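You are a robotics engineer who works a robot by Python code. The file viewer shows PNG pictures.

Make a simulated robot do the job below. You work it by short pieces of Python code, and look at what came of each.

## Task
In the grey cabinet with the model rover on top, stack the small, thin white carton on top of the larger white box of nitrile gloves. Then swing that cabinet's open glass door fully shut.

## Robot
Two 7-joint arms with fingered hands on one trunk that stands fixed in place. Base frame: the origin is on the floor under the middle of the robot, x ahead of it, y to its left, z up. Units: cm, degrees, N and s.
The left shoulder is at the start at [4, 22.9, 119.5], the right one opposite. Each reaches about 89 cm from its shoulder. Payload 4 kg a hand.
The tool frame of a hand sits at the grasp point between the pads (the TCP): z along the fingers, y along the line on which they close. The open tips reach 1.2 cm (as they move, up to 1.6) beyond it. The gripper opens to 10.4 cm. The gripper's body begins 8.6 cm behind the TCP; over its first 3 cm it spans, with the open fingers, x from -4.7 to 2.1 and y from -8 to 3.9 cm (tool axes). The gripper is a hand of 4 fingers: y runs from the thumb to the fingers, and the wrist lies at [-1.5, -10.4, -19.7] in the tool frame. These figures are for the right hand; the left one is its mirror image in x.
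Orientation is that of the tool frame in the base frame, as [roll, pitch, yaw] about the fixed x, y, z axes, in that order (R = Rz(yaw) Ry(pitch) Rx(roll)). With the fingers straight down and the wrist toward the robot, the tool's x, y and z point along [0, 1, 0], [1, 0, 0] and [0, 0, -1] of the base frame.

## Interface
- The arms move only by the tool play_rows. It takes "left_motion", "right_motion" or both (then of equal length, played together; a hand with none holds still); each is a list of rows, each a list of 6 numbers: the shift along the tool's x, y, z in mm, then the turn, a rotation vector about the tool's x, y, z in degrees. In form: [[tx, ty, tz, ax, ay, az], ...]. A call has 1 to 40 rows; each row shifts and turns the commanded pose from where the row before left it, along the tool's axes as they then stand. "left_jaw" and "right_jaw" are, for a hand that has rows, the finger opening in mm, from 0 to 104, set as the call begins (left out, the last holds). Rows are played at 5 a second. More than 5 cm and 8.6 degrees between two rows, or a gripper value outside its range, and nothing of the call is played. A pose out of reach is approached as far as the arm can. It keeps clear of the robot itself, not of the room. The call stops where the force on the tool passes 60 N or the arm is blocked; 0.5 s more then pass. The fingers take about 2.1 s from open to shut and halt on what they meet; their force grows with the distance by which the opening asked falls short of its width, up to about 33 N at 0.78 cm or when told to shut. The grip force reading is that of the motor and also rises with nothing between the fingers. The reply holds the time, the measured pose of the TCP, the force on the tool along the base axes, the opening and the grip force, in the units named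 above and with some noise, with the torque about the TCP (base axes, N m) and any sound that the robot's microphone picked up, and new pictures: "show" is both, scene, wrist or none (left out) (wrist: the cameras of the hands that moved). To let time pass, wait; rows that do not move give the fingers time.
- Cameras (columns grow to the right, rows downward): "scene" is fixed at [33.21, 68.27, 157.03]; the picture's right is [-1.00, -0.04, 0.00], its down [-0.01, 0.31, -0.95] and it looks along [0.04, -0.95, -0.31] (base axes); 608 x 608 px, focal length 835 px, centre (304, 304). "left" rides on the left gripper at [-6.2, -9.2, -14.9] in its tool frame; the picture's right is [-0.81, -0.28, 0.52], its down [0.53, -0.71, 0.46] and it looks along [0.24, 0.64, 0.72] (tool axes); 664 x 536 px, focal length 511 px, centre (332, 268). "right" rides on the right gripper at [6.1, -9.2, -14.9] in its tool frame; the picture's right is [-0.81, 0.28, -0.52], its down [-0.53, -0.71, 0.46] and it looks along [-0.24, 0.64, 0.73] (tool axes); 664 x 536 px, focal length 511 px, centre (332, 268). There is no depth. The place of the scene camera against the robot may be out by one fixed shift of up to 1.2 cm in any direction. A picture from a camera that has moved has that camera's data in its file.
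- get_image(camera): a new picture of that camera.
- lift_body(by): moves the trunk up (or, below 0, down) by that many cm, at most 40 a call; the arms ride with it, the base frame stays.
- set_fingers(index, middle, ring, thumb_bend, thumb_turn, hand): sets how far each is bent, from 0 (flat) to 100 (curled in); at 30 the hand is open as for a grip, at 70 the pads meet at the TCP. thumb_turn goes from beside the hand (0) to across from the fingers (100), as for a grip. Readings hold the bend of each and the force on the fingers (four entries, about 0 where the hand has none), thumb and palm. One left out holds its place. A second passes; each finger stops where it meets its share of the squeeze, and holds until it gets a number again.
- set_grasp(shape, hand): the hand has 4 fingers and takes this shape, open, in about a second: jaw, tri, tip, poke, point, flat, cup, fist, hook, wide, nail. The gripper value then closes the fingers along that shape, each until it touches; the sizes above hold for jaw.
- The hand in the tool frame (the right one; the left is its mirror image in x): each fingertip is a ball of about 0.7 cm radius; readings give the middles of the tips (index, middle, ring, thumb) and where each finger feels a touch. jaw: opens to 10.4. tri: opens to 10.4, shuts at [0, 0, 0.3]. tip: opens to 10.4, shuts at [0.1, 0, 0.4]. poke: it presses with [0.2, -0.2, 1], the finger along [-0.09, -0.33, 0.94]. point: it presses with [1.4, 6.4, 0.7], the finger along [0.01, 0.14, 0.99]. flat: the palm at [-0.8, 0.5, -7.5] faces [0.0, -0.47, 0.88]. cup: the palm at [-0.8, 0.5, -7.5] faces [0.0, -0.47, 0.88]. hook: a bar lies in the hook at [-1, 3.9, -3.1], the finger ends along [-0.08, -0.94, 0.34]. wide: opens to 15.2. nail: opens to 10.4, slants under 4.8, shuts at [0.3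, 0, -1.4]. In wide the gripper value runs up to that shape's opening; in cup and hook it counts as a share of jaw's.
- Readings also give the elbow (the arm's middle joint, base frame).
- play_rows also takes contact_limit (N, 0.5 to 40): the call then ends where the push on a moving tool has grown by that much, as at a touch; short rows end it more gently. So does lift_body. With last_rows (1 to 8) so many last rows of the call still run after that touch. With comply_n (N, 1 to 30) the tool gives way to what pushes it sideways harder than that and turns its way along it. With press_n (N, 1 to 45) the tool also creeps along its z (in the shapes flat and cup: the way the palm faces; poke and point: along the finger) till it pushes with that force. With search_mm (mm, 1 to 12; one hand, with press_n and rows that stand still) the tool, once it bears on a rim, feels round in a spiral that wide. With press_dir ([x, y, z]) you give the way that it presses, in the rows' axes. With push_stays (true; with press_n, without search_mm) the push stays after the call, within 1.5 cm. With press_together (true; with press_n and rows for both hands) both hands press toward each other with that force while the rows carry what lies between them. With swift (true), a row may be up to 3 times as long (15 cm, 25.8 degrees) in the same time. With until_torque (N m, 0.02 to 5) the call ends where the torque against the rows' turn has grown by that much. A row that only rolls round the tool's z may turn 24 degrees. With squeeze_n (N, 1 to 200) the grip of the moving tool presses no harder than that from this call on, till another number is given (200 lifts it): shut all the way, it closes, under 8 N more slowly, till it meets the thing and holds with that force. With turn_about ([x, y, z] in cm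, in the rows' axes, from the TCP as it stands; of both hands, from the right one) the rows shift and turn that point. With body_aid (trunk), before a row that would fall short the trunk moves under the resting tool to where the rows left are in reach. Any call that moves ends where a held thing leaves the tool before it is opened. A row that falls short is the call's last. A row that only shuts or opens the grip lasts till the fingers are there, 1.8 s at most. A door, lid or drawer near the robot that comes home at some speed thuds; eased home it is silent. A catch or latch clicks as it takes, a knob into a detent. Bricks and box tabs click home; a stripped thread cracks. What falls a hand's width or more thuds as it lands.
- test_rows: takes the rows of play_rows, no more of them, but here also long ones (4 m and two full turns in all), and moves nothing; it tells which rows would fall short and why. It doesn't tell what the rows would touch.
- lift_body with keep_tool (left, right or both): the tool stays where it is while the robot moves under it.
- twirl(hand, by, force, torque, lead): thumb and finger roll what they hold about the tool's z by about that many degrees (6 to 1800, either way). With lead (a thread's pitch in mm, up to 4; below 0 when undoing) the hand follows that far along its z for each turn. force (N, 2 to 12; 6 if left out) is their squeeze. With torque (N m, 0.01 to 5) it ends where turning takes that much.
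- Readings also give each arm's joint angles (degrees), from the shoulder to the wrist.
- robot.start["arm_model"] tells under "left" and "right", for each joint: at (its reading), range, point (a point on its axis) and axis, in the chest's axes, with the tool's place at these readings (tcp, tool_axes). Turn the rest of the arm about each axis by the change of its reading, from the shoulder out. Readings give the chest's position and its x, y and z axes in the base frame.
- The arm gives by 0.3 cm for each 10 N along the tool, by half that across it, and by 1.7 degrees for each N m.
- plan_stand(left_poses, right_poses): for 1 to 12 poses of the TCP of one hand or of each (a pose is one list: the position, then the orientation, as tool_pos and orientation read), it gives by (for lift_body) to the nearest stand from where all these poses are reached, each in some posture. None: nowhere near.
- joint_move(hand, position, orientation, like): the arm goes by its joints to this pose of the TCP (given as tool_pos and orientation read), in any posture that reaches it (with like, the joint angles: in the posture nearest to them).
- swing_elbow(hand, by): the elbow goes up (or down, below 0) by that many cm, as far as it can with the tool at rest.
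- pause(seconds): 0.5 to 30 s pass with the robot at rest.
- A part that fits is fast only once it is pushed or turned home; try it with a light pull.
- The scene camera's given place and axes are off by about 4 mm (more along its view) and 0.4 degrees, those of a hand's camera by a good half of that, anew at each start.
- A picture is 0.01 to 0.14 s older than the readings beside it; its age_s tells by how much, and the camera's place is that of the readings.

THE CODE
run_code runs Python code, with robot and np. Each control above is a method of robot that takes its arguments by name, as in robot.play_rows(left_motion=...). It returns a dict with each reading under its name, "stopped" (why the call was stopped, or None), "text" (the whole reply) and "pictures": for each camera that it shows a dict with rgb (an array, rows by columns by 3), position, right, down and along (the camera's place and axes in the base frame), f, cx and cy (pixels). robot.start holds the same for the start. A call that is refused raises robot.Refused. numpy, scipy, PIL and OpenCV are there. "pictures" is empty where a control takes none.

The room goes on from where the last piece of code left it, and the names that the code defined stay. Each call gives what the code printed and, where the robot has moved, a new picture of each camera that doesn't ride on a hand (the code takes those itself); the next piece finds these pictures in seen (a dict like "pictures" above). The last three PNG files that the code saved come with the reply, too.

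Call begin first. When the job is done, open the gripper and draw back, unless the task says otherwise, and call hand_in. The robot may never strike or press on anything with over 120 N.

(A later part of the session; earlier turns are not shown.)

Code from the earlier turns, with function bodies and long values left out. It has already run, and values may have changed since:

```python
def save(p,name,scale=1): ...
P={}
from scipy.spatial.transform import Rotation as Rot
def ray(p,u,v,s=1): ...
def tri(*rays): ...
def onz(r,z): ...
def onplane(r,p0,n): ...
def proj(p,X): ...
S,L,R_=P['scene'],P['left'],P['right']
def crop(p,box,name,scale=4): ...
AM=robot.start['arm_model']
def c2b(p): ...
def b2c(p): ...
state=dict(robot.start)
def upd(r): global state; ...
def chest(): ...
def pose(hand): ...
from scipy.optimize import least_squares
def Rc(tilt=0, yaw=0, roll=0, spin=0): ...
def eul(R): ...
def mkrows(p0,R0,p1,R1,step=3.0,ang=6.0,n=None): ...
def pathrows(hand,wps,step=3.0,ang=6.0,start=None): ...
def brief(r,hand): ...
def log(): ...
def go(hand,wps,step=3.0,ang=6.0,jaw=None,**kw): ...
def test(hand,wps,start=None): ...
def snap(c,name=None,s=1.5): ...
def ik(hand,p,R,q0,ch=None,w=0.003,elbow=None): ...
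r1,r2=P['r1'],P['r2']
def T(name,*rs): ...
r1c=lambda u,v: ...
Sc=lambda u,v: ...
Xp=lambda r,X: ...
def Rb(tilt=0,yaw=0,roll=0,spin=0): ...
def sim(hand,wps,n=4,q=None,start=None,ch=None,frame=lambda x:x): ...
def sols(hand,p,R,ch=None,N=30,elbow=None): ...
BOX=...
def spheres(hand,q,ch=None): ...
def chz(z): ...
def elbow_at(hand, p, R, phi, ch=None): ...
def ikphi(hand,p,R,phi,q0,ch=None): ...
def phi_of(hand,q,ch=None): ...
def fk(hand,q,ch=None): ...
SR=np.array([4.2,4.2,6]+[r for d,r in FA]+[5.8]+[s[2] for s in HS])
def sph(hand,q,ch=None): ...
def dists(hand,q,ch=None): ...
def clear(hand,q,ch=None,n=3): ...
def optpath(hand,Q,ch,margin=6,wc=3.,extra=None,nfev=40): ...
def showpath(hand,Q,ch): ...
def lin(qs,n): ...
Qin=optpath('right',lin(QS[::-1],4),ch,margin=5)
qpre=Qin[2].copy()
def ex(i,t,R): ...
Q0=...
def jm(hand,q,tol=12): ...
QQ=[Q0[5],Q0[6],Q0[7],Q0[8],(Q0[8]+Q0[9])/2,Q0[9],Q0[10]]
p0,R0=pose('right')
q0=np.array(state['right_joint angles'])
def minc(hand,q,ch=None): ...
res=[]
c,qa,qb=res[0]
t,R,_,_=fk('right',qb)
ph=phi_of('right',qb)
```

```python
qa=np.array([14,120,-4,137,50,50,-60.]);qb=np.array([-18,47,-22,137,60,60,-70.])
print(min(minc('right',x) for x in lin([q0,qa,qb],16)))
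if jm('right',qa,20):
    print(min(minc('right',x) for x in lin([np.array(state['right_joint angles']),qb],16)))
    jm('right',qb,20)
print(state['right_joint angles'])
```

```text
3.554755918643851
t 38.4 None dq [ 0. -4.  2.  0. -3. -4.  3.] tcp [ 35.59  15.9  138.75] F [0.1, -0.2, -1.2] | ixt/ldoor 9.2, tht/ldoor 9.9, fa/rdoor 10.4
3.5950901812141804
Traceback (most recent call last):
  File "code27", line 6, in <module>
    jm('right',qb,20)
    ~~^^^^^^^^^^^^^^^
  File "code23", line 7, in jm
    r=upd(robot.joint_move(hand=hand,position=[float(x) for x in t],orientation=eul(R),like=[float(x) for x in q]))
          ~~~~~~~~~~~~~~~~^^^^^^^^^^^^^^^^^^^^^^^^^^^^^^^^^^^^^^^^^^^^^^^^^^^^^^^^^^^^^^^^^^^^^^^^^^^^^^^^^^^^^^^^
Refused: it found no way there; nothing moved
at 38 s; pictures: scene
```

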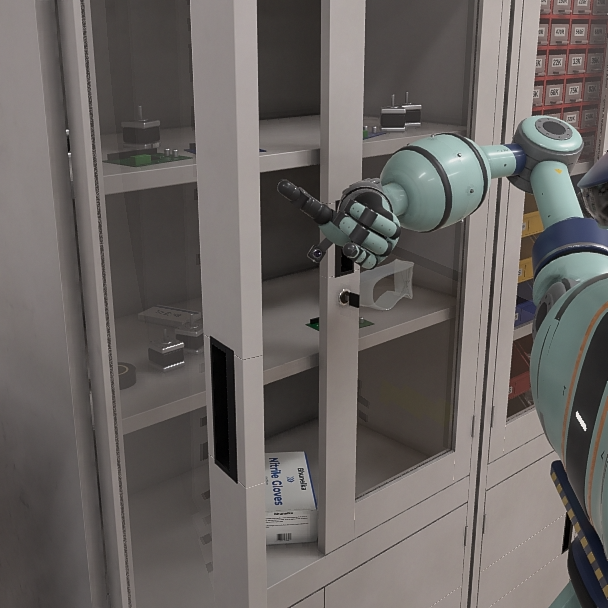

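```python
p0,R0=pose('right');q0=np.array(state['right_joint angles']);print(q0,phi_of('right',q0),b2c(fk('right',q0)[2][5]))
q=q0
for phi in [100,90,80,70,60,50,30,10,-10]:
    q,e,ee,d=ikphi('right',p0,R0,phi,q);print(' ',phi,np.round(q),round(e,1),round(ee,1),round(d,1),np.round(b2c(fk('right',q)[2][3])),clear('right',q))
r=upd(robot.swing_elbow(hand='right',by=-8));brief(r,'right')
```

```text
[ 14.  115.9  -2.  137.2  46.6  46.3 -56.6] 108.25852848821181 [ 46.61  -3.44 135.12]
  100 [ 13. 109.   3. 137.  38.  41. -48.] 0.0 0.0 29.9 [ 44. -35. 136.] ixt/ldoor 9.0, fa/rdoor 9.6, tht/ldoor 9.8
  90 [  9. 100.  12. 137.  25.  35. -35.] 0.0 0.0 29.9 [ 46. -35. 131.] fa/rdoor 8.6, ixt/ldoor 9.0, tht/ldoor 9.8
  80 [-57.  92.  82. 137.   9.  33. -18.] 0.0 0.0 29.9 [ 47. -34. 126.] fa/rdoor 7.8, fa/key 8.6, el/rdoor 9.0
  70 [-66.  92.  91. 137.   8.  33. -18.] 0.0 4.9 29.9 [ 47. -34. 126.] fa/rdoor 7.8, fa/key 8.5, el/rdoor 8.9
  60 [-66.  92.  91. 137.   8.  33. -18.] 0.0 10.0 29.9 [ 47. -34. 126.] fa/rdoor 7.8, fa/key 8.5, el/rdoor 8.9
  50 [-66.  92.  91. 137.   8.  33. -18.] 0.0 15.0 29.9 [ 47. -34. 126.] fa/rdoor 7.8, fa/key 8.5, el/rdoor 8.9
  30 [-66.  92.  91. 137.   8.  33. -18.] 0.1 24.7 29.9 [ 47. -34. 126.] fa/rdoor 7.7, fa/key 8.5, el/rdoor 8.9
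  10 [-66.  93.  91. 137.   8.  33. -18.] 0.1 33.6 29.9 [ 47. -33. 126.] fa/rdoor 7.7, fa/key 8.5, el/rdoor 8.8
  -10 [-66.  93.  91. 137.   8.  33. -18.] 0.2 41.4 29.9 [ 48. -33. 126.] fa/rdoor 7.7, fa/key 8.4, el/rdoor 8.8
t 39.5 stopped None | cab [ 35.72  15.75 138.74] base [ 36.4  -14.12 138.74] ori [-40.6, 54.2, 5.2] F [-0.3, 0.7, 0.2] open 10.38 gf 0.0
   q [9.0, 99.6, 11.2, 136.5, 24.5, 36.9, -34.4] elbow cab [ 44.36 -36.05 130.7 ] chest [1.73, -0.12, 124.15] ff [0.0, 0.0, 0.1, 0.1, 0.1, 0.1]
at 40 s; pictures: scene
```

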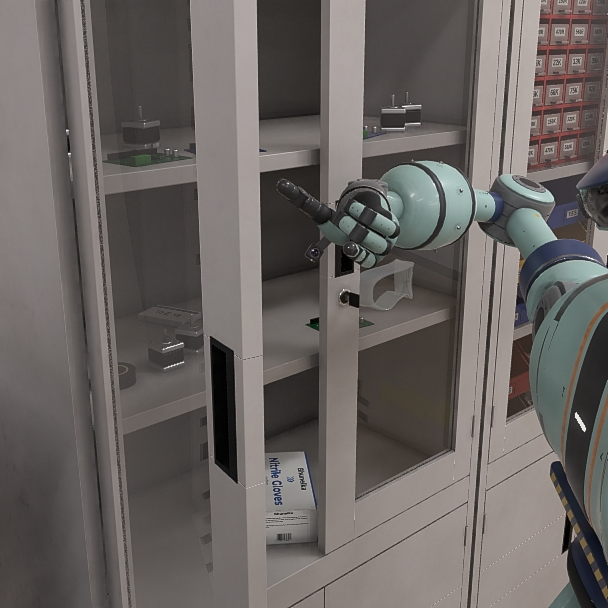

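```python
q0=np.array(state['right_joint angles']);res=[]
for b1 in [0,10,20,30,40]:
  for b3 in [-20,-10,0,10,20]:
    for b4 in [130,136]:
      for b2 in [65]:
       for w in [(25,45,-34),(0,50,-20),(45,50,-55)]:
        qb=np.array([b1,b2,b3,b4,*w],float)
        res.append((min(minc('right',x) for x in lin([q0,qb],8)),qb))
res.sort(key=lambda x:-x[0])
for c,qb in res[:14]:
    t,R,pts,_=fk('right',qb);print(round(c,1),qb,round(phi_of('right',qb)),b2c(t),b2c(pts[5]),clear('right',qb))
```

```text
5.9 [ 40.  65.  20. 136.  25.  45. -34.] 33 [ 27.79  -5.49 155.56] [ 44.87 -11.02 142.22] el/rdoor 5.9, fa/key 6.1, el/key 6.4
5.9 [ 40.  65.  20. 136.   0.  50. -20.] 33 [ 27.13  -0.35 150.7 ] [ 44.87 -11.02 142.22] el/rdoor 5.9, fa/key 6.1, el/key 6.4
5.9 [ 40.  65.  20. 136.  45.  50. -55.] 33 [ 28.74 -11.48 157.71] [ 44.87 -11.02 142.22] el/rdoor 5.9, fa/key 6.1, el/key 6.4
5.3 [ 40.  65.  20. 130.   0.  50. -20.] 32 [ 31.62  -0.48 153.37] [ 48.02 -11.65 143.04] fa/key 5.3, fa/rdoor 5.5, el/rdoor 5.9
5.3 [ 40.  65.  20. 130.  25.  45. -34.] 32 [ 32.46  -5.79 158.01] [ 48.02 -11.66 143.04] fa/key 5.3, fa/rdoor 5.5, el/rdoor 5.9
5.3 [ 40.  65.  20. 130.  45.  50. -55.] 32 [ 33.31 -11.89 159.9 ] [ 48.02 -11.66 143.05] fa/key 5.3, fa/rdoor 5.5, el/rdoor 5.9
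4.7 [ 40.  65.  10. 136.   0.  50. -20.] 43 [ 28.33   3.74 148.1 ] [ 46.03  -7.13 139.79] fa/key 4.7, el/rdoor 5.8, el/key 6.0
4.7 [ 40.  65.  10. 136.  25.  45. -34.] 43 [ 29.67  -0.59 153.58] [ 46.03  -7.13 139.79] fa/key 4.7, el/rdoor 5.8, el/key 6.0
4.7 [ 40.  65.  10. 136.  45.  50. -55.] 43 [ 31.16  -6.15 156.47] [ 46.03  -7.13 139.79] fa/key 4.7, el/rdoor 5.8, el/key 6.0
4.7 [ 30.  65.  20. 136.   0.  50. -20.] 41 [ 30.25   2.77 148.01] [ 46.9   -8.99 138.8 ] fa/key 4.7, fa/rdoor 6.7, el/rdoor 7.1
4.7 [ 30.  65.  20. 136.  25.  45. -34.] 41 [ 31.54  -1.73 153.35] [ 46.9   -8.99 138.8 ] fa/key 4.7, fa/rdoor 6.7, el/rdoor 7.1
4.7 [ 30.  65.  20. 136.  45.  50. -55.] 41 [ 32.8   -7.43 156.09] [ 46.9   -8.99 138.8 ] fa/key 4.7, fa/rdoor 6.7, el/rdoor 7.1
3.8 [ 40.  65.  10. 130.   0.  50. -20.] 42 [ 33.01   4.24 150.39] [ 49.26  -7.48 140.43] fa/key 3.8, fa/rdoor 4.8, el/rdoor 5.8
3.8 [ 40.  65.  10. 130.  25.  45. -34.] 42 [ 34.52  -0.29 155.65] [ 49.27  -7.48 140.43] fa/key 3.8, fa/rdoor 4.8, el/rdoor 5.8
at 40 s; pictures: none, as the robot has not moved
```

```python
qb=np.array([28,68,14,136,25,45,-34.]);print(min(minc('right',x) for x in lin([q0,qb],8)))
try: jm('right',qb,20)
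except robot.Refused as e: print(e)
print(state['right_joint angles'],phi_of('right',state['right_joint angles']))
```

```text
4.404974958573337
t 41.7 None dq [  3.  44. -28.  -0.  35.  34. -39.] tcp [ 32.56   2.37 151.06] F [0.6, 0.4, -0.1] | wr/rdoor 9.9, wr/top 10.6, fa/rdoor 10.7
[31.1, 112.3, -13.6, 135.5, 60.2, 79.4, -73.1] 99.64485630834469
at 42 s; pictures: scene
```

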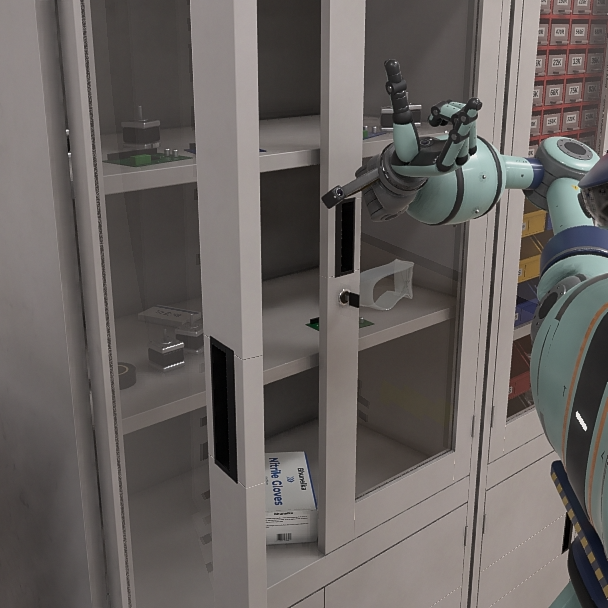

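```python
def simrows(hand,wps,q=None,ch=None,start=None,every=1,step=1.5,quiet=False):
    q=np.array(state[hand+'_joint angles'],float) if q is None else q
    p0,R0=start or fk(hand,q,ch)[:2];k=0;mc=99
    for p1,R1 in wps:
        rv=Rot.from_matrix(R0.T@R1).as_rotvec();n=max(1,int(np.ceil(max(np.linalg.norm(p1-p0)/step,np.degrees(np.linalg.norm(rv))/4))))
        for s in np.linspace(0,1,n+1)[1:]:
            q,e=ik(hand,p0+s*(p1-p0),R0@Rot.from_rotvec(s*rv).as_matrix(),q,ch);mc=min(mc,minc(hand,q,ch))
        k+=1
        if k%every==0 and not quiet:
            t,R,pts,_=fk(hand,q,ch);print(np.round(q).astype(int),'e %.1f'%e,'phi %d'%phi_of(hand,q,ch),'tcp',np.round(b2c(t)),'wr',np.round(b2c(pts[5])),'el',np.round(b2c(pts[3])),clear(hand,q,ch),'min %.1f'%mc);mc=99
        p0,R0=p1,R1
    return q
q0=np.array(state['right_joint angles'])
for qb in [np.array([-5,50,-25,132,60,65,-70.]),np.array([5,50,-20,134,60,65,-70.])]:
    wps=[fk('right',q)[:2] for q in lin([q0,qb],10)[1:]]
    simrows('right',wps);print()
```

```text
[ 26 108 -14 135  61  80 -74] e 0.0 phi 99 tcp [ 36.   3. 150.] wr [ 49.  -6. 134.] el [ 43. -37. 134.] fa/rdoor 8.9, wr/rdoor 9.2, wr/top 9.8 min 8.9
[ 21 102 -14 135  61  79 -74] e 0.0 phi 97 tcp [ 39.   4. 147.] wr [ 50.  -4. 130.] el [ 45. -36. 131.] fa/rdoor 7.5, fa/key 8.5, wr/rdoor 8.9 min 7.5
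[ 16  95 -13 134  61  76 -73] e 0.0 phi 93 tcp [ 41.   5. 145.] wr [ 50.  -3. 126.] el [ 46. -35. 127.] fa/key 5.1, fa/rdoor 6.5, wr/rdoor 9.2 min 5.1
[ 14  87 -15 134  60  73 -72] e 0.0 phi 88 tcp [ 44.   6. 142.] wr [ 50.  -2. 123.] el [ 47. -34. 122.] fa/key 2.8, fa/rdoor 6.1, el/rdoor 9.3 min 2.8
[ 12  81 -19 134  60  72 -71] e 0.0 phi 85 tcp [ 45.   7. 139.] wr [ 50.  -2. 119.] el [ 47. -33. 119.] fa/key 2.6, fa/rdoor 6.4, el/rdoor 9.2 min 2.5
[ 11  76 -22 133  61  72 -72] e 0.0 phi 82 tcp [ 47.   8. 136.] wr [ 48.  -1. 115.] el [ 47. -32. 115.] fa/key 3.3, fa/rdoor 7.1, el/rdoor 9.5 min 2.8
[  9  71 -26 133  61  72 -72] e 0.0 phi 80 tcp [ 48.   9. 132.] wr [ 47.  -0. 111.] el [ 46. -32. 112.] fa/key 5.1, fa/rdoor 8.2, el/rdoor 10.2 min 3.8
[  6  66 -29 133  62  72 -73] e 0.0 phi 77 tcp [ 49.  10. 128.] wr [ 45.   1. 108.] el [ 45. -31. 109.] fa/key 7.7, fa/rdoor 9.7, el/rdoor 11.3 min 5.9
[  4  62 -32 132  64  72 -74] e 0.0 phi 74 tcp [ 49.  11. 124.] wr [ 43.   1. 105.] el [ 44. -30. 107.] fa/key 10.8, fa/rdoor 11.5, el/rdoor 12.6 min 8.7
[  2  57 -35 132  65  73 -74] e 0.0 phi 70 tcp [ 49.  11. 121.] wr [ 40.   2. 102.] el [ 42. -30. 104.] cam/ldoor 13.3, tht/ldoor 13.4, fa/rdoor 13.7 min 11.9

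[ 27 108 -14 135  61  80 -74] e 0.0 phi 98 tcp [ 35.   3. 150.] wr [ 49.  -6. 134.] el [ 42. -37. 134.] fa/rdoor 9.2, wr/rdoor 9.4, wr/top 9.9 min 9.2
[ 22 103 -13 135  62  79 -74] e 0.0 phi 96 tcp [ 37.   3. 149.] wr [ 49.  -5. 131.] el [ 44. -36. 132.] fa/rdoor 7.9, wr/rdoor 9.3, fa/key 9.4 min 7.9
[ 17  96 -11 135  61  77 -73] e 0.0 phi 92 tcp [ 40.   4. 147.] wr [ 50.  -4. 128.] el [ 46. -35. 128.] fa/key 6.2, fa/rdoor 6.9, wr/rdoor 9.5 min 6.2
[ 17  87 -12 135  60  73 -71] e 0.0 phi 85 tcp [ 42.   5. 145.] wr [ 50.  -2. 125.] el [ 47. -34. 123.] fa/key 3.5, fa/rdoor 6.3, el/rdoor 9.3 min 3.5
[ 17  80 -15 135  60  71 -71] e 0.0 phi 81 tcp [ 43.   5. 143.] wr [ 49.  -1. 122.] el [ 47. -33. 119.] fa/key 2.6, fa/rdoor 6.3, el/rdoor 8.9 min 2.6
[ 16  75 -18 135  60  71 -72] e 0.0 phi 78 tcp [ 45.   6. 141.] wr [ 49.  -0. 120.] el [ 47. -32. 116.] fa/key 2.8, fa/rdoor 6.6, el/rdoor 8.9 min 2.6
[ 15  71 -21 134  61  71 -72] e 0.0 phi 75 tcp [ 46.   7. 138.] wr [ 48.   1. 117.] el [ 47. -31. 113.] fa/key 3.6, fa/rdoor 7.3, el/rdoor 9.3 min 3.1
[ 14  66 -24 134  62  72 -73] e 0.0 phi 73 tcp [ 47.   8. 136.] wr [ 46.   2. 114.] el [ 46. -30. 110.] fa/key 5.1, fa/rdoor 8.2, el/rdoor 9.9 min 4.2
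[ 12  62 -27 134  63  72 -74] e 0.0 phi 70 tcp [ 48.   8. 133.] wr [ 45.   3. 112.] el [ 46. -29. 108.] fa/key 7.2, fa/rdoor 9.4, el/rdoor 10.7 min 6.1
[ 11  58 -29 134  65  73 -74] e 0.0 phi 66 tcp [ 49.   9. 130.] wr [ 43.   4. 109.] el [ 45. -28. 105.] fa/key 9.7, fa/rdoor 10.9, el/rdoor 11.8 min 8.4
at 42 s; pictures: none, as the robot has not moved
```

```python
qm=np.array([8,85,-15,139,60,73,-72.]);qb=np.array([-2,50,-25,134,60,65,-70.])
wps=[fk('right',q)[:2] for q in lin([q0,qm,qb],5)[1:]]
simrows('right',wps)
test('right',wps)
def follow(hand,wps,minclr=2.0,step=1.5,ang=4,**kw):
    for w in wps:
        r=upd(robot.play_rows(**{hand+'_motion':pathrows(hand,[w],step,ang)},**kw));log()
        q=np.array(state[hand+'_joint angles']);err=np.linalg.norm(pose(hand)[0]-w[0])
        print('t',r['time_s'],r['stopped'],np.round(q).astype(int),'phi %d'%phi_of(hand,q),'tcp',np.round(b2c(pose(hand)[0]),1),'err %.1f'%err,'F',state[hand+'_force'],clear(hand,q))
        if r['stopped'] or err>1.5 or minc(hand,q)<minclr: print('HALT',r['text'][-300:]);return False
    return True
follow('right',wps)
```

```text
[ 26 108 -14 136  61  79 -74] e 0.0 phi 99 tcp [ 35.   3. 149.] wr [ 48.  -5. 134.] el [ 42. -37. 135.] fa/rdoor 9.3, wr/rdoor 9.8, wr/top 10.4 min 9.3
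[ 20 103 -13 137  61  78 -74] e 0.0 phi 98 tcp [ 37.   4. 147.] wr [ 49.  -4. 130.] el [ 44. -36. 132.] fa/rdoor 8.2, fa/key 9.1, wr/rdoor 10.0 min 8.2
[ 15  97 -13 138  61  77 -73] e 0.0 phi 95 tcp [ 39.   5. 145.] wr [ 48.  -3. 127.] el [ 46. -35. 128.] fa/key 6.3, fa/rdoor 7.5, el/rdoor 10.4 min 6.3
[ 12  90 -14 138  60  74 -72] e 0.0 phi 91 tcp [ 40.   6. 142.] wr [ 48.  -3. 123.] el [ 47. -34. 124.] fa/key 4.4, fa/rdoor 7.4, el/rdoor 9.6 min 4.4
[ 10  85 -17 139  60  73 -72] e 0.0 phi 89 tcp [ 42.   7. 140.] wr [ 47.  -2. 120.] el [ 47. -34. 121.] fa/key 4.0, fa/rdoor 7.7, el/rdoor 9.4 min 4.0
[  8  79 -20 138  61  73 -72] e 0.0 phi 85 tcp [ 44.   7. 137.] wr [ 47.  -2. 116.] el [ 47. -33. 117.] fa/key 4.3, fa/rdoor 8.1, el/rdoor 9.6 min 4.0
[  7  74 -24 137  61  72 -73] e 0.0 phi 82 tcp [ 46.   8. 134.] wr [ 46.  -1. 113.] el [ 46. -32. 114.] fa/key 5.3, fa/rdoor 8.8, el/rdoor 10.1 min 4.5
[  6  68 -27 136  62  72 -73] e 0.0 phi 78 tcp [ 47.   9. 130.] wr [ 44.   0. 110.] el [ 45. -31. 110.] fa/key 7.4, fa/rdoor 10.0, el/rdoor 11.0 min 5.9
[  5  62 -31 135  63  72 -74] e 0.0 phi 73 tcp [ 48.  10. 127.] wr [ 42.   1. 107.] el [ 44. -30. 107.] fa/key 10.1, fa/rdoor 11.5, el/rdoor 12.2 min 8.3
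[  4  57 -34 134  64  72 -74] e 0.0 phi 68 tcp [ 48.  11. 124.] wr [ 40.   2. 105.] el [ 43. -29. 104.] cam/ldoor 12.7, fa/key 13.3, tht/ldoor 13.3 min 11.2
every row is in reach
right fingertips at the last pose, as now bent (base frame): [[38.9, -24.6, 128.6], [37.6, -26.2, 120.9], [36.6, -27.6, 120.4], [44.6, -27.5, 118.8]]
t 42.7 None [ 25 109 -13 136  62  80 -74] phi 100 tcp [ 34.9   3.3 149.4] err 0.1 F [0.9, 0.5, 0.2] fa/rdoor 9.4, wr/rdoor 9.8, wr/top 10.5
t 43.7 None [ 17 106 -11 136  62  81 -75] phi 101 tcp [ 36.9   4.5 147.1] err 0.2 F [-0.2, -0.1, -0.3] fa/rdoor 8.2, fa/key 9.6, wr/rdoor 9.8
t 44.9 None [  8 103 -10 138  63  83 -76] phi 102 tcp [ 38.7   5.  144.5] err 0.3 F [0.3, 0.4, 0.3] fa/key 7.5, fa/rdoor 7.8, wr/rdoor 10.6
t 46.5 None [ -5 100  -1 138  64  83 -76] phi 101 tcp [ 40.3   5.9 142.3] err 0.2 F [0.0, 0.3, 0.0] fa/key 5.3, fa/rdoor 7.2, el/rdoor 9.4
t 47.5 None [-18 100   5 139  67  87 -80] phi 105 tcp [ 41.7   6.5 139.5] err 0.1 F [-0.9, 0.4, -0.1] fa/key 4.5, fa/rdoor 7.3, el/rdoor 8.5
t 49.2 None [-33 105  11 138  70  95 -82] phi 112 tcp [ 43.9   7.3 136.8] err 0.1 F [0.9, -0.7, 0.2] fa/key 3.5, fa/rdoor 6.7, el/rdoor 7.1
t 50.1 None [-46 110  16 137  73 104 -86] phi 118 tcp [ 45.8   7.8 133.7] err 0.2 F [-0.1, 0.4, 0.2] fa/key 2.8, el/rdoor 5.3, fa/rdoor 6.3
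t 51.2 None [-58 116  21 136  76 112 -88] phi 123 tcp [ 46.9   8.9 130.5] err 0.1 F [0.9, 1.0, 0.7] fa/key 2.8, el/rdoor 3.7, fa/rdoor 6.2
t 52.1 None [-64 117  25 136  78 115 -88] phi 123 tcp [ 47.3   9.6 128.5] err 1.5 F [0.0, 0.9, -0.4] fa/key 3.2, el/rdoor 3.3, el/key 5.3
t 53.3 None [-64 117  25 136  78 114 -88] phi 123 tcp [ 47.4   9.5 128.4] err 5.0 F [0.2, 0.5, 0.0] fa/key 3.2, el/rdoor 3.3, el/key 5.3
HALT 1: joint 1, 6 at its end (1 is at the shoulder); short by 1.1 cm and 2.0 degrees)
right joints allow a turn about the tool's z of: [0.0, -50.0]
trunk travel left (down, up): [-44.6, 6.1]
chest position: [1.57, 0.08, 123.74]
chest axes: [[0.9999, 0.0, -0.0131], [0.0, 1.0, 0.0], [0.0131, 0.0, 0.9999]]
at 53 s; pictures: scene
```

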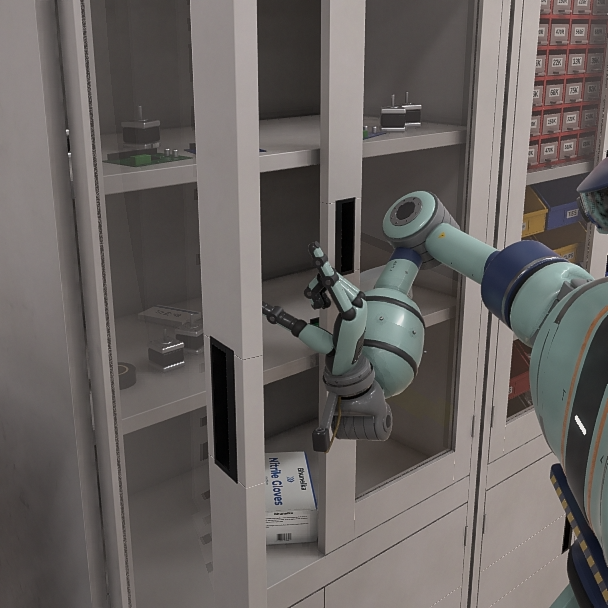

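```python
def manip(hand,q):
    t,R,_,_=fk(hand,q);J=np.zeros((6,7))
    for i in range(7):
        d=np.zeros(7);d[i]=.1;t2,R2,_,_=fk(hand,q+d);J[:3,i]=(t2-t)/np.radians(.1)/30;J[3:,i]=Rot.from_matrix(R2@R.T).as_rotvec()/np.radians(.1)
    return np.linalg.svd(J)[1][-1]
def showq(hand,Q,ch=None):
    for q in Q:
        t,R,pts,_=fk(hand,q,ch);print(np.round(q).astype(int),'sv %.2f'%manip(hand,q),'phi %d'%phi_of(hand,q,ch),'tcp',np.round(b2c(t)),'wr',np.round(b2c(pts[5])),'el',np.round(b2c(pts[3])),clear(hand,q,ch))
q0=np.array(state['right_joint angles'])
showq('right',[np.array([8,92,-5,138,60,73,-72.])])
A=np.array([-45,108,50,138,30,60,-60.]);B=np.array([-45,72,50,125,0,55,-60.]);Cq=np.array([-15,45,15,125,30,55,-70.]);D=np.array([15,20,0,128,60,65,-80.])
showq('right',lin([q0,A,B,Cq,D,qpre],4))
```

```text
[  8  92  -5 138  60  73 -72] sv 0.04 phi 90 tcp [ 39.   6. 144.] wr [ 48.  -3. 125.] el [ 47. -34. 125.] fa/key 5.0, fa/rdoor 7.4, el/rdoor 9.8
[-64 117  25 136  78 114 -88] sv 0.32 phi 123 tcp [ 47.  10. 128.] wr [ 43.   1. 108.] el [ 53. -22. 128.] fa/key 3.2, el/rdoor 3.3, el/key 5.3
[-59 115  31 136  66 101 -81] sv 0.33 phi 116 tcp [ 40.  11. 133.] wr [ 44.   3. 113.] el [ 52. -23. 129.] fa/key 3.5, el/rdoor 3.9, fa/rdoor 6.4
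[-55 113  37 137  54  87 -74] sv 0.35 phi 110 tcp [ 33.  11. 135.] wr [ 45.   4. 118.] el [ 52. -24. 130.] fa/key 4.4, el/rdoor 4.5, fa/rdoor 6.5
[-50 110  44 137  42  74 -67] sv 0.37 phi 105 tcp [ 28.  12. 135.] wr [ 45.   4. 123.] el [ 51. -26. 131.] el/rdoor 5.3, fa/key 5.9, fa/rdoor 6.9
[-45 108  50 138  30  60 -60] sv 0.37 phi 100 tcp [ 25.  13. 134.] wr [ 45.   4. 128.] el [ 50. -27. 131.] el/rdoor 6.0, fa/rdoor 7.3, ixm/self 7.4
[-45  99  50 135  22  59 -60] sv 0.34 phi 93 tcp [ 31.  13. 134.] wr [ 48.   1. 127.] el [ 49. -31. 128.] fa/key 5.1, fa/rdoor 6.2, el/rdoor 7.5
[-45  90  50 132  15  58 -60] sv 0.32 phi 87 tcp [ 36.  12. 132.] wr [ 52.  -3. 126.] el [ 47. -34. 124.] fa/key 3.3, fa/rdoor 5.6, wr/rdoor 8.3
[-45  81  50 128   8  56 -60] sv 0.31 phi 82 tcp [ 42.  10. 131.] wr [ 54.  -7. 124.] el [ 44. -37. 120.] fa/key 2.3, wr/rdoor 3.7, wr/key 4.0
[-45  72  50 125   0  55 -60] sv 0.32 phi 77 tcp [ 47.   7. 128.] wr [ 56. -12. 121.] el [ 40. -39. 116.] wr/key -1.5, wr/rdoor 0.5, fa/key 2.5
[-38  65  41 125   8  55 -62] sv 0.32 phi 73 tcp [ 49.   5. 129.] wr [ 56. -13. 118.] el [ 39. -39. 112.] wr/key -2.2, wr/rdoor 0.9, fa/key 3.3
[-30  58  32 125  15  55 -65] sv 0.34 phi 67 tcp [ 51.   3. 129.] wr [ 55. -12. 114.] el [ 37. -38. 108.] wr/key -0.9, wr/rdoor 1.7, cam/mid 4.4
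[-22  52  24 125  22  55 -68] sv 0.38 phi 61 tcp [ 52.   2. 129.] wr [ 54. -10. 111.] el [ 36. -36. 104.] wr/key 2.7, wr/rdoor 3.0, cam/mid 4.0
[-15  45  15 125  30  55 -70] sv 0.43 phi 53 tcp [ 54.   2. 129.] wr [ 52.  -7. 108.] el [ 35. -32. 100.] cam/mid 5.4, wr/rdoor 5.6, wr/mid 6.5
[ -8  39  11 126  38  58 -72] sv 0.45 phi 44 tcp [ 54.   0. 131.] wr [ 51.  -4. 109.] el [ 35. -28.  97.] cam/mid 6.8, wr/mid 7.3, wr/rdoor 8.0
[  0  32   8 126  45  60 -75] sv 0.45 phi 35 tcp [ 55.  -1. 132.] wr [ 50.  -0. 110.] el [ 35. -24.  95.] wr/mid 8.3, tht/top 8.9, cam/mid 8.9
[  8  26   4 127  52  62 -78] sv 0.44 phi 27 tcp [ 56.  -2. 133.] wr [ 49.   3. 112.] el [ 36. -18.  93.] tht/top 8.1, wr/mid 9.8, tht/rdoor 10.2
[ 15  20   0 128  60  65 -80] sv 0.43 phi 20 tcp [ 57.  -2. 133.] wr [ 48.   7. 115.] el [ 36. -13.  93.] tht/top 7.3, ixt/top 9.0, thm/top 10.2
[ 21  12   1 128  68  71 -87] sv 0.44 phi 11 tcp [ 59.  -4. 132.] wr [ 47.   9. 118.] el [35. -7. 93.] ixt/top 6.6, ixt/rdoor 6.8, tht/top 8.2
[ 27   4   2 128  75  76 -93] sv 0.46 phi 2 tcp [ 61.  -4. 129.] wr [ 46.  11. 121.] el [34. -1. 94.] ixt/rdoor 4.5, ixt/top 6.5, ixm/rdoor 7.2
[  33   -4    3  128   83   82 -100] sv 0.47 phi -5 tcp [ 62.  -2. 126.] wr [ 45.  12. 124.] el [33.  4. 96.] ixt/rdoor 5.6, ixm/rdoor 6.6, ring/rdoor 7.9
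[  38  -12    4  127   91   87 -106] sv 0.48 phi -12 tcp [ 62.   3. 124.] wr [ 43.  14. 128.] el [31.  9. 99.] wr/ldoor 7.2, fa/ldoor 7.5, cam/ldoor 8.6
at 53 s; pictures: none, as the robot has not moved
```

```python
def optpath2(hand,Q,ch,margin=6,wc=3.,extra=None,nfev=60,ws=0.15,wa=0.4):
    from scipy.sparse import lil_matrix
    Q=np.array(Q,float);N=len(Q);rg=np.array(AM[hand]['range'],float)
    ne=len(extra(1,*fk(hand,Q[1],ch)[:2],Q[1])) if extra else 0
    nr=len(SR)+7+ne
    def f(x):
        QQ=np.vstack([Q[0],x.reshape(-1,7),Q[-1]]);out=[]
        for i in range(1,N-1):
            D,t,R=dists(hand,QQ[i],ch)
            out+=[wc*np.sqrt((np.maximum(0,margin-D)**4).sum(1)+1e-9)/margin,0.5*np.maximum(0,8-np.minimum(QQ[i]-rg[:,0],rg[:,1]-QQ[i]))]
            if extra:out.append(extra(i,t,R,QQ[i]))
        out.append(ws*np.diff(QQ,axis=0).ravel());out.append(wa*np.diff(QQ,2,axis=0).ravel())
        return np.concatenate(out)
    o=(N-2)*nr;o2=o+(N-1)*7
    Sp=lil_matrix((o2+(N-2)*7,(N-2)*7))
    for i in range(N-2):
        Sp[i*nr:(i+1)*nr,i*7:i*7+7]=1
        for k in range(7):
            Sp[o+i*7+k,i*7+k]=1;Sp[o+(i+1)*7+k,i*7+k]=1
            for j in(i-1,i,i+1):
                if 0<=j<N-2:Sp[o2+j*7+k,i*7+k]=1
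    s=least_squares(f,Q[1:-1].ravel(),jac_sparsity=Sp,max_nfev=nfev)
    return np.vstack([Q[0],s.x.reshape(-1,7),Q[-1]])
def ex2(i,t,R,q):
    tc=b2c(t);sg=np.hypot(np.cos(np.radians(q[1])),np.sin(np.radians(q[2])))
    return np.array([0.7*max(0,36-tc[0]),60*max(0,0.72-sg),0.3*max(0,35-q[5])])
A=np.array([-48,108,48,137,50,70,-70.]);B=np.array([-40,75,55,137,20,55,-60.]);Cq=np.array([-15,42,15,135,30,55,-70.])
Q1=optpath2('right',lin([q0,A,B,Cq,D,qpre],4),None,margin=8,extra=ex2,nfev=100);showq('right',Q1)
```

```text
[-64 117  25 136  78 114 -88] sv 0.32 phi 123 tcp [ 47.  10. 128.] wr [ 43.   1. 108.] el [ 53. -22. 128.] fa/key 3.2, el/rdoor 3.3, el/key 5.3
[-46 114  36 137  77 109 -89] sv 0.34 phi 110 tcp [ 42.   6. 144.] wr [ 45.   4. 122.] el [ 51. -25. 133.] el/rdoor 5.2, fa/key 6.2, fa/rdoor 6.8
[-34 108  43 137  76 105 -90] sv 0.36 phi 99 tcp [ 38.  -1. 152.] wr [ 45.   3. 131.] el [ 49. -29. 133.] el/rdoor 7.2, fa/rdoor 7.5, fa/key 9.2
[-25 100  48 136  75 102 -91] sv 0.36 phi 88 tcp [ 36.  -8. 155.] wr [ 46.  -1. 136.] el [ 48. -32. 130.] fa/rdoor 8.0, el/rdoor 8.6, fa/top 10.3
[-20  92  51 136  74  99 -92] sv 0.36 phi 76 tcp [ 36. -14. 155.] wr [ 46.  -5. 138.] el [ 47. -34. 126.] fa/rdoor 8.3, el/rdoor 9.8, fa/key 10.1
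[-15  83  52 136  72  98 -93] sv 0.36 phi 65 tcp [ 36. -20. 154.] wr [ 47.  -9. 138.] el [ 45. -36. 122.] fa/rdoor 8.4, fa/key 9.1, wr/rdoor 9.9
[-12  74  52 136  70  96 -94] sv 0.36 phi 55 tcp [ 37. -24. 151.] wr [ 48. -12. 137.] el [ 44. -36. 117.] fa/key 8.0, fa/rdoor 8.6, wr/rdoor 8.7
[ -8  66  50 137  68  95 -95] sv 0.36 phi 48 tcp [ 38. -27. 148.] wr [ 48. -13. 134.] el [ 43. -35. 112.] fa/key 7.1, wr/rdoor 8.1, fa/rdoor 8.9
[ -5  57  46 138  66  94 -95] sv 0.36 phi 42 tcp [ 39. -29. 144.] wr [ 49. -14. 131.] el [ 42. -33. 107.] fa/key 6.4, wr/rdoor 7.8, wr/key 9.1
[ -1  49  40 139  64  94 -96] sv 0.38 phi 37 tcp [ 41. -29. 141.] wr [ 49. -12. 127.] el [ 41. -30. 103.] fa/key 6.3, wr/key 6.9, wr/rdoor 7.7
[  3  42  32 139  62  93 -97] sv 0.40 phi 32 tcp [ 43. -27. 137.] wr [ 49. -10. 124.] el [ 40. -27.  99.] wr/key 6.1, fa/key 6.5, wr/rdoor 7.8
[  7  35  24 138  61  92 -98] sv 0.44 phi 27 tcp [ 46. -25. 134.] wr [ 49.  -6. 122.] el [ 39. -22.  97.] wr/key 7.1, fa/key 7.4, cam/rdoor 8.3
[ 12  28  17 137  60  92 -99] sv 0.49 phi 22 tcp [ 49. -22. 132.] wr [ 49.  -3. 120.] el [ 38. -18.  95.] tht/rdoor 8.8, thm/rdoor 9.2, th/key 9.3
[  16   22   10  136   60   91 -100] sv 0.51 phi 17 tcp [ 50. -19. 130.] wr [ 47.   1. 120.] el [ 37. -14.  94.] tht/rdoor 7.6, thm/key 7.9, tht/key 8.5
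[  20   15    5  136   61   90 -101] sv 0.52 phi 13 tcp [ 51. -15. 129.] wr [ 45.   5. 120.] el [36. -9. 93.] tht/rdoor 6.9, tht/key 7.4, thm/key 8.5
[  23    9    0  136   63   90 -101] sv 0.52 phi 8 tcp [ 52. -12. 128.] wr [ 43.   8. 121.] el [35. -5. 93.] tht/rdoor 6.8, tht/key 8.3, thm/rdoor 9.7
[  26    4   -2  135   67   89 -102] sv 0.51 phi 4 tcp [ 54.  -8. 127.] wr [ 42.  10. 123.] el [34. -1. 94.] tht/rdoor 8.4, ixt/rdoor 9.0, tht/key 10.7
[  30   -1   -3  133   72   88 -103] sv 0.51 phi 0 tcp [ 56.  -5. 126.] wr [ 41.  12. 124.] el [33.  2. 95.] ixt/rdoor 7.2, wr/ldoor 9.1, ixm/rdoor 10.4
[  32   -5   -2  131   78   88 -104] sv 0.50 phi -3 tcp [ 58.  -2. 126.] wr [ 41.  13. 125.] el [32.  5. 96.] ixt/rdoor 6.9, wr/ldoor 7.9, ixm/rdoor 9.1
[  35   -9    0  129   84   87 -105] sv 0.49 phi -7 tcp [ 60.   1. 125.] wr [ 42.  13. 127.] el [32.  7. 97.] wr/ldoor 7.4, ixt/rdoor 7.8, ixm/rdoor 8.6
[  38  -12    4  127   91   87 -106] sv 0.48 phi -12 tcp [ 62.   3. 124.] wr [ 43.  14. 128.] el [31.  9. 99.] wr/ldoor 7.2, fa/ldoor 7.5, cam/ldoor 8.6
at 53 s; pictures: none, as the robot has not moved
```

```python
def followq(hand,Q,tol=16,minclr=2.0,step=2.0,ang=5,**kw):
    for qq in Q:
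        ok=follow(hand,[fk(hand,qq)[:2]],minclr,step,ang,**kw)
        dq=np.array(state[hand+'_joint angles'])-qq
        if not ok or np.abs(dq).max()>tol: print('stray',np.round(dq));return False
    return True
print(min(minc('right',x) for x in lin([Q1[0],Q1[1]],8)))
followq('right',[(Q1[0]+Q1[1])/2]+list(Q1[1:9]))
```

```text
3.190729157259401
t 54.8 None [-55 116  30 136  78 112 -89] phi 116 tcp [ 45.7   8.7 136.2] err 0.3 F [0.4, -0.6, 0.0] fa/key 4.0, el/rdoor 4.1, fa/rdoor 6.4
t 56.2 None [-45 114  35 137  77 109 -89] phi 110 tcp [ 42.3   5.8 143.7] err 0.2 F [0.6, -0.3, -0.2] el/rdoor 5.3, fa/key 6.3, fa/rdoor 6.9
t 57.9 None [-36 108  46 137  75 104 -91] phi 99 tcp [ 38.2  -0.9 151.4] err 0.2 F [-0.8, 0.1, -0.3] el/rdoor 6.9, fa/rdoor 7.4, fa/key 9.1
t 59.4 None [-27  99  50 136  75 100 -91] phi 87 tcp [ 36.3  -8.2 155.1] err 0.1 F [-0.3, 0.0, -1.2] fa/rdoor 8.1, el/rdoor 8.6, fa/top 10.4
t 60.7 None [-22  92  54 136  74  99 -92] phi 76 tcp [ 35.8 -14.4 155.7] err 0.2 F [-0.2, -0.3, -0.1] fa/rdoor 8.3, el/rdoor 9.7, fa/key 10.4
t 61.9 None [-19  83  56 136  72  98 -93] phi 65 tcp [ 35.9 -20.  154. ] err 0.1 F [0.1, -0.9, 0.8] fa/rdoor 8.5, fa/key 9.3, wr/rdoor 9.7
t 63.0 None [-21  76  59 136  70 100 -95] phi 59 tcp [ 36.4 -24.1 151.3] err 0.3 F [0.6, 0.7, 0.8] wr/rdoor 8.6, fa/key 8.7, fa/rdoor 8.8
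t 64.0 None [-21  69  59 136  70 101 -97] phi 54 tcp [ 37.7 -27.3 148.7] err 0.2 F [-0.5, 0.1, 0.2] wr/rdoor 7.8, fa/key 8.4, fa/rdoor 9.2
t 65.1 None [-13  61  50 138  68 100 -97] phi 47 tcp [ 39.1 -28.9 144.6] err 0.3 F [-0.4, 0.9, 0.5] fa/key 7.1, wr/rdoor 7.7, wr/key 9.4
at 65 s; pictures: scene
```

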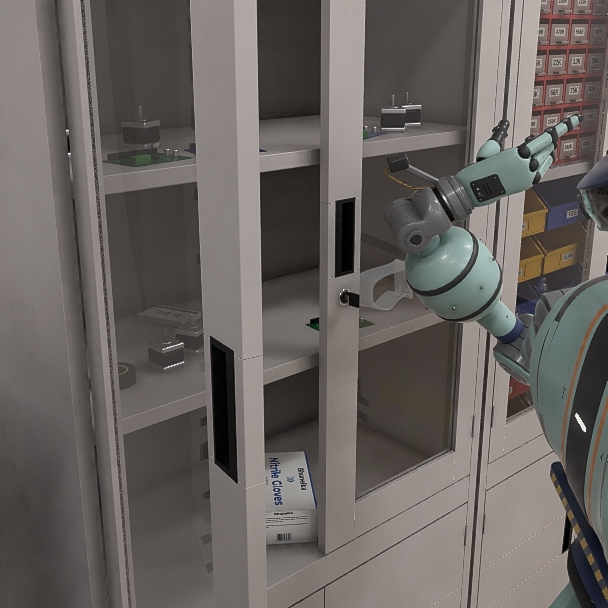

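```python
r=upd(robot.play_rows(right_motion=[[0]*6]*3,right_jaw=78));print(state['right_shape'],state['right_opening'],state['right_fingertips'])
followq('right',Q1[9:],tol=22)
snap('right','r3')
```

```text
tip 7.82 [[-0.02, 4.62, 0.44], [-0.88, -0.38, -4.72], [-2.53, -0.73, -5.69], [0.0, -4.69, 0.37]]
t 68.1 None [ -3  51  40 139  64  96 -98] phi 39 tcp [ 41.1 -28.4 140.9] err 0.3 F [-1.0, 0.0, 0.2] fa/key 6.0, wr/key 7.0, wr/rdoor 7.4
t 69.6 None [  1  45  32 139  63  96 -99] phi 36 tcp [ 43.5 -27.2 137.7] err 0.2 F [-0.3, -0.7, -0.2] wr/key 6.2, fa/key 6.2, wr/rdoor 7.6
t 70.7 None [   5   38   23  138   62   96 -100] phi 32 tcp [ 46.5 -25.  134.2] err 0.3 F [-1.3, 0.3, -0.7] fa/key 7.0, wr/key 7.1, cam/rdoor 8.2
t 71.7 None [  11   33   14  136   61   96 -102] phi 28 tcp [ 48.7 -21.6 132. ] err 0.3 F [0.1, -0.5, 0.5] fa/key 8.5, tht/rdoor 8.7, thm/rdoor 9.2
t 72.5 None [  14   28    8  136   62   97 -103] phi 24 tcp [ 50.1 -18.6 130. ] err 0.2 F [-0.2, -0.7, 0.2] tht/rdoor 7.5, thm/key 8.0, thm/rdoor 8.4
t 73.9 None [  19   22    2  136   63   96 -104] phi 20 tcp [ 51.3 -15.4 129.2] err 0.2 F [-0.5, 0.2, 0.4] tht/rdoor 6.8, tht/key 7.8, thm/rdoor 8.4
t 74.8 None [  24   16   -4  136   66   96 -105] phi 16 tcp [ 52.4 -11.7 128.2] err 0.2 F [-0.2, -0.4, -0.6] tht/rdoor 6.8, tht/key 8.7, thm/rdoor 9.8
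t 75.8 None [  27   13   -6  134   70   98 -105] phi 14 tcp [ 54.5  -8.5 127.4] err 0.3 F [-0.6, -0.5, 0.4] tht/rdoor 8.1, ixt/rdoor 8.8, tht/key 10.8
t 76.8 None [  30    8   -8  133   75   98 -106] phi 10 tcp [ 56.   -5.  126.8] err 0.2 F [0.2, 0.8, 0.0] ixt/rdoor 7.3, wr/ldoor 9.0, ixm/rdoor 10.5
t 77.8 None [  34    5   -8  131   82   99 -107] phi 8 tcp [ 58.2  -2.  126.4] err 0.3 F [0.1, 0.2, -0.2] ixt/rdoor 6.8, wr/ldoor 7.9, ixm/rdoor 9.1
t 79.4 None [  36    2   -6  129   89   99 -106] phi 4 tcp [ 60.5   0.5 125.1] err 0.1 F [-0.1, 0.3, -0.5] wr/ldoor 7.4, ixt/rdoor 7.8, ixm/rdoor 8.5
t 80.3 None [  39    0   -3  127   96  100 -105] phi 2 tcp [ 62.6   2.9 124.2] err 0.1 F [0.0, 0.6, -0.5] wr/ldoor 7.0, cam/ldoor 8.5, ixm/rdoor 9.2
at 80 s; pictures: scene, r3.png
```

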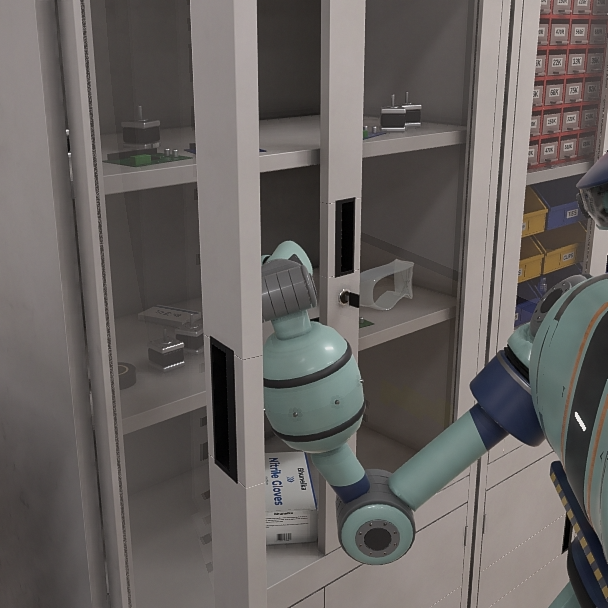

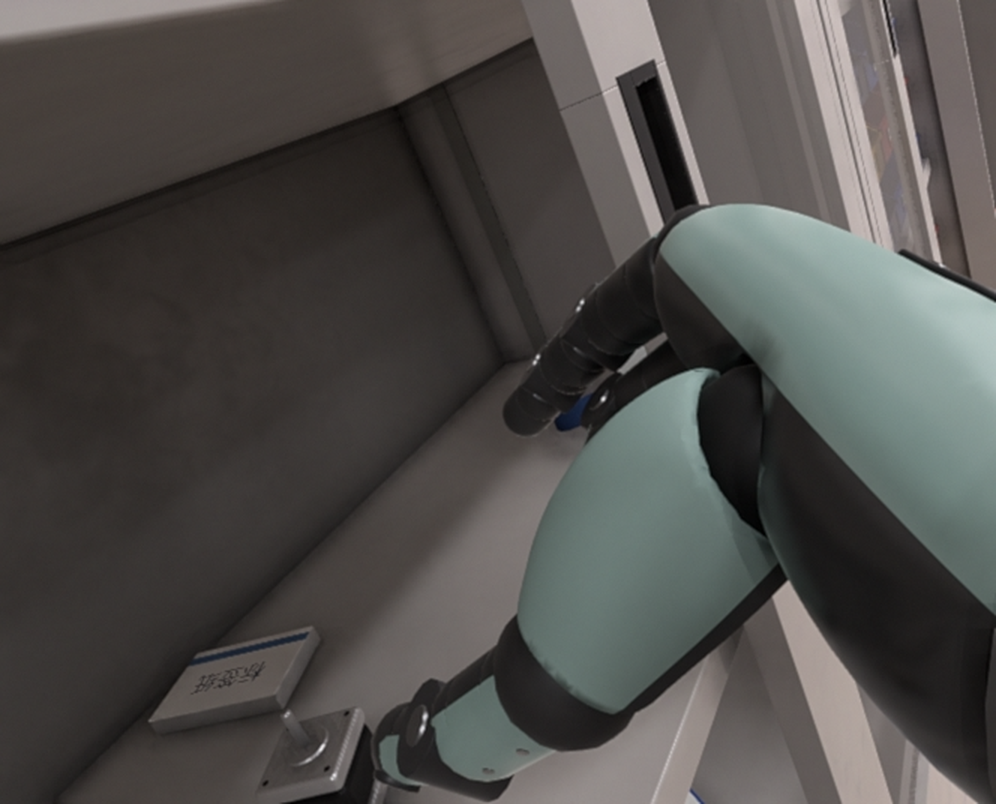

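```python
r3=P['r3'];crop(r3,(85,400,265,536),'c1.png',6)
print(r3['position'],b2c(r3['position']))
```

```text
[ 46.47 -25.89 133.19] [ 51.17  14.55 133.19]
at 80 s; pictures: c1.png
```

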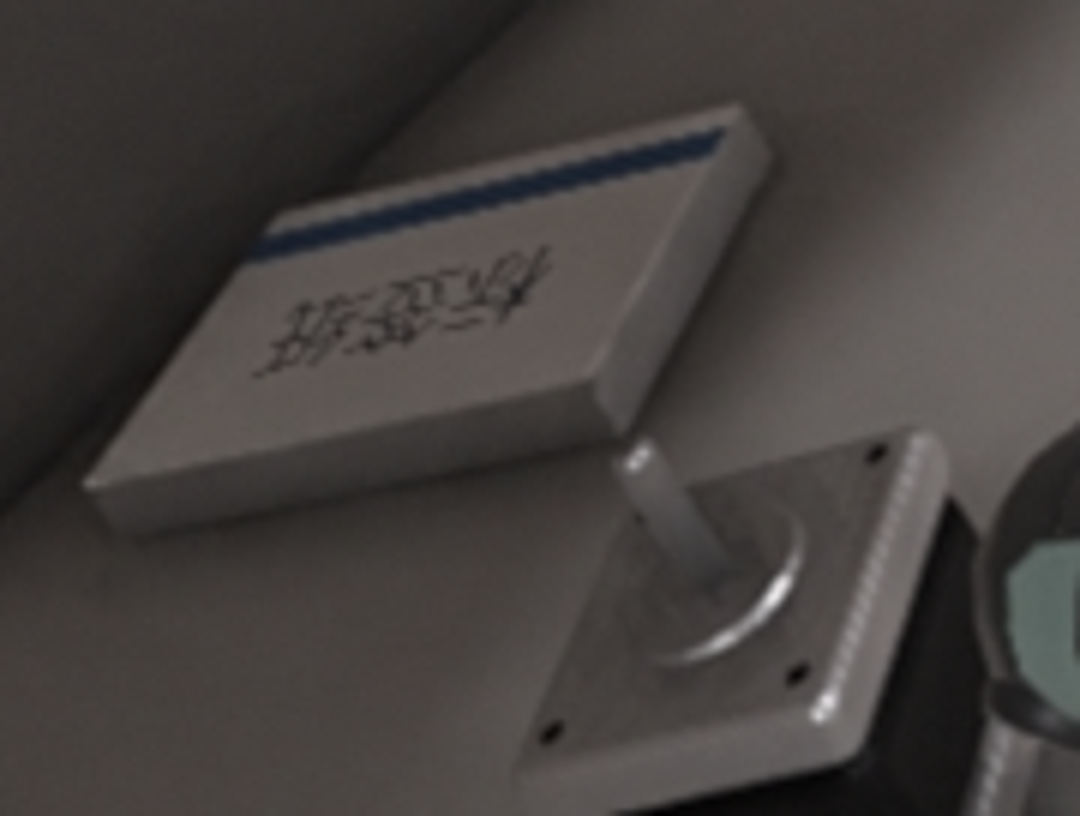

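```python
OBS=[]
def add(p,cam,org,s,d):
    for k,(u,v) in d.items(): OBS.append((p,cam,k,org[0]+u/s,org[1]+v/s))
add(r3,'R',(85,400),6,{'A':(85,483),'B':(275,210),'C':(738,103),'D':(592,376),'a':(125,538),'c':(772,158),'d':(625,436),'m2':(632,455)})
add(r2,'R',(50,80),5,{'A':(592,76),'B':(797,116),'C':(976,381),'D':(771,360),'a':(575,112),'d':(752,398),'c':(957,419),'m1':(303,371),'m2':(717,402)})
add(r1,'R',(0,90),5,{'A':(718,108),'B':(930,160),'C':(1042,410),'D':(815,372),'a':(700,145),'d':(806,408),'c':(1025,443),'m1':(213,312),'m2':(657,380)})
add(R_,'R',(0,0),1.5,{'m1':(521,458)})
add(S,'S',(110,270),7,{'A':(198,318),'B':(335,245),'C':(635,300),'D':(508,378),'m1':(385,415),'m2':(573,312)})
def adj(p,e):
    M=np.c_[p['right'],p['down'],p['along']];M2=M@Rot.from_rotvec(np.radians(e[3:6])).as_matrix()
    return dict(p,position=np.array(p['position'])+M@e[:3],right=M2[:,0],down=M2[:,1],along=M2[:,2])
def cartpts(x):
    cx,cy,zt,hd,l,w,h=x[:7];u=np.array([np.cos(np.radians(hd)),np.sin(np.radians(hd)),0]);v=np.array([-u[1],u[0],0]);c=np.array([cx,cy,zt])
    d={'A':c+u*l/2+v*w/2,'B':c+u*l/2-v*w/2,'C':c-u*l/2-v*w/2,'D':c-u*l/2+v*w/2}
    for k in 'ABCD':d[k.lower()]=d[k]-[0,0,h]
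    d['m1']=x[7:10];d['m2']=x[10:13];return d
def fit():
    pics=[];
    for o in OBS:
        if not any(o[0] is p for p in pics):pics.append(o[0])
    def f(x):
        d=cartpts(x);E={'R':x[13:19],'S':x[19:25]};out=[]
        for p,cam,k,u,v in OBS:
            i=[j for j,pp_ in enumerate(pics) if pp_ is p][0]
            out+=list((proj(adj(p,E[cam]+x[25+6*i:31+6*i]),c2b(d[k]))-[u,v])/0.6)
        out+=list(E['R']/[.2,.2,.3,.25,.25,.25])+list(E['S']/[.7,.7,.9,.4,.4,.4])+list(x[25:]/np.tile([.07]*3+[.08]*3,len(pics)))
        return np.array(out)
    x0=np.r_[93,-3.8,110,20,9,5.6,1.3,76,8,114.6,79,1,114.6,np.zeros(12+6*len(pics))]
    s=least_squares(f,x0);sd=np.sqrt(np.diag(np.linalg.inv(s.jac.T@s.jac)))
    print('carton',s.x[:7],'sd',sd[:7],'\nm',s.x[7:13],'\nR',s.x[13:19],'S',s.x[19:25],'cost',2*s.cost,len(s.fun)-len(x0));return s.x
X=fit()
```

```text
carton [ 95.58  -4.88 108.37  21.3    9.43   5.91   1.14] sd [0.51 0.24 0.39 0.34 0.11 0.08 0.04] 
m [ 77.28   7.78 113.46  80.37   0.76 113.39] 
R [ 0.25  0.02  0.13 -0.23  0.09 -0.28] S [-0.24  0.34 -0.1  -0.1  -0.16  0.  ] cost 36.11824883713232 53
at 80 s; pictures: none, as the robot has not moved
```

```python
BOX['m2']=([76.5,-2.5,106],[83.4,4,112.5]);BOX['m2s']=([78,0,108],[81.2,2,114.8]);BOX['m1']=([73.5,5.1,106],[80,10.7,112.5]);BOX['m1s']=([75.3,7,108],[78,9,114.8])
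simrows('right',[fk('right',q)[:2] for q in Qin[3:12]])
print('top lip',[Xp(ray(r3,*uv,1.5),X_) for X_ in(64.5,66) for uv in[(2,42),(280,2)]])
print('door',T('handle seam',ray(r3,618,86,1.5),ray(S,672,407,2)),T('door edge',ray(r3,561,109,1.5),ray(S,641,405,2)))
```

```text
[  40    3   -1  120   99   98 -105] e 0.0 phi 2 tcp [ 66.   3. 124.] wr [ 47.  15. 128.] el [38.  4. 99.] wr/ldoor 6.2, cam/ldoor 7.3, cam/top 7.7 min 6.2
[  42    5    1  113  101   96 -105] e 0.0 phi 3 tcp [ 70.   3. 124.] wr [ 52.  15. 127.] el [ 40.   3. 100.] cam/top 5.0, wr/ldoor 5.7, cam/lwall 5.7 min 5.0
[  44    8    3  106  104   93 -105] e 0.0 phi 3 tcp [ 74.   3. 123.] wr [ 56.  15. 127.] el [ 42.   2. 101.] cam/top 4.5, cam/lwall 4.8, tht/m1s 5.0 min 4.4
[  47   10    5   99  106   91 -105] e 0.0 phi 3 tcp [ 78.   2. 123.] wr [ 59.  14. 127.] el [ 43.   2. 103.] cam/top 4.5, tht/m1s 4.8, wr/lwall 5.1 min 4.5
[  50   12    8   92  109   89 -104] e 0.0 phi 1 tcp [ 81.   2. 122.] wr [ 63.  14. 127.] el [ 45.   2. 104.] wr/top 4.6, tht/m1s 4.7, cam/top 4.7 min 4.5
[  53   13   10   85  113   87 -103] e 0.0 phi 0 tcp [ 84.   2. 120.] wr [ 66.  13. 127.] el [ 46.   2. 106.] fa/mid 3.6, thm/m1s 4.4, wr/top 4.5 min 3.6
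[  56   14   12   79  116   86 -103] e 0.0 phi -2 tcp [ 87.   2. 119.] wr [ 69.  12. 127.] el [ 47.   2. 107.] fa/mid 2.9, tht/m2 4.4, wr/top 4.5 min 2.9
[  59   15   16   72  120   85 -103] e 0.0 phi -5 tcp [ 89.   1. 117.] wr [ 72.  11. 128.] el [ 48.   2. 109.] fa/mid 2.7, wr/top 4.2, thm/m2 4.4 min 2.7
[  62   19   20   66  123   85 -104] e 0.0 phi -8 tcp [ 91.  -3. 115.] wr [ 76.   6. 128.] el [ 50.   0. 111.] fa/mid 2.8, wr/top 3.8, tht/mid 4.2 min 2.7
top lip [array([ 64.5 ,   6.28, 137.33]), array([ 64.5 ,  -0.41, 137.29]), array([ 66.  ,   5.35, 137.79]), array([ 66.  ,  -2.09, 137.75])]
handle seam [ 63.82 -15.72 132.22] [0.08, 0.08]
door edge [ 65.74 -14.31 132.28] [0.09, 0.09]
door [ 34.01 -56.24 132.22] [ 36.37 -56.6  132.28]
at 80 s; pictures: none, as the robot has not moved
```

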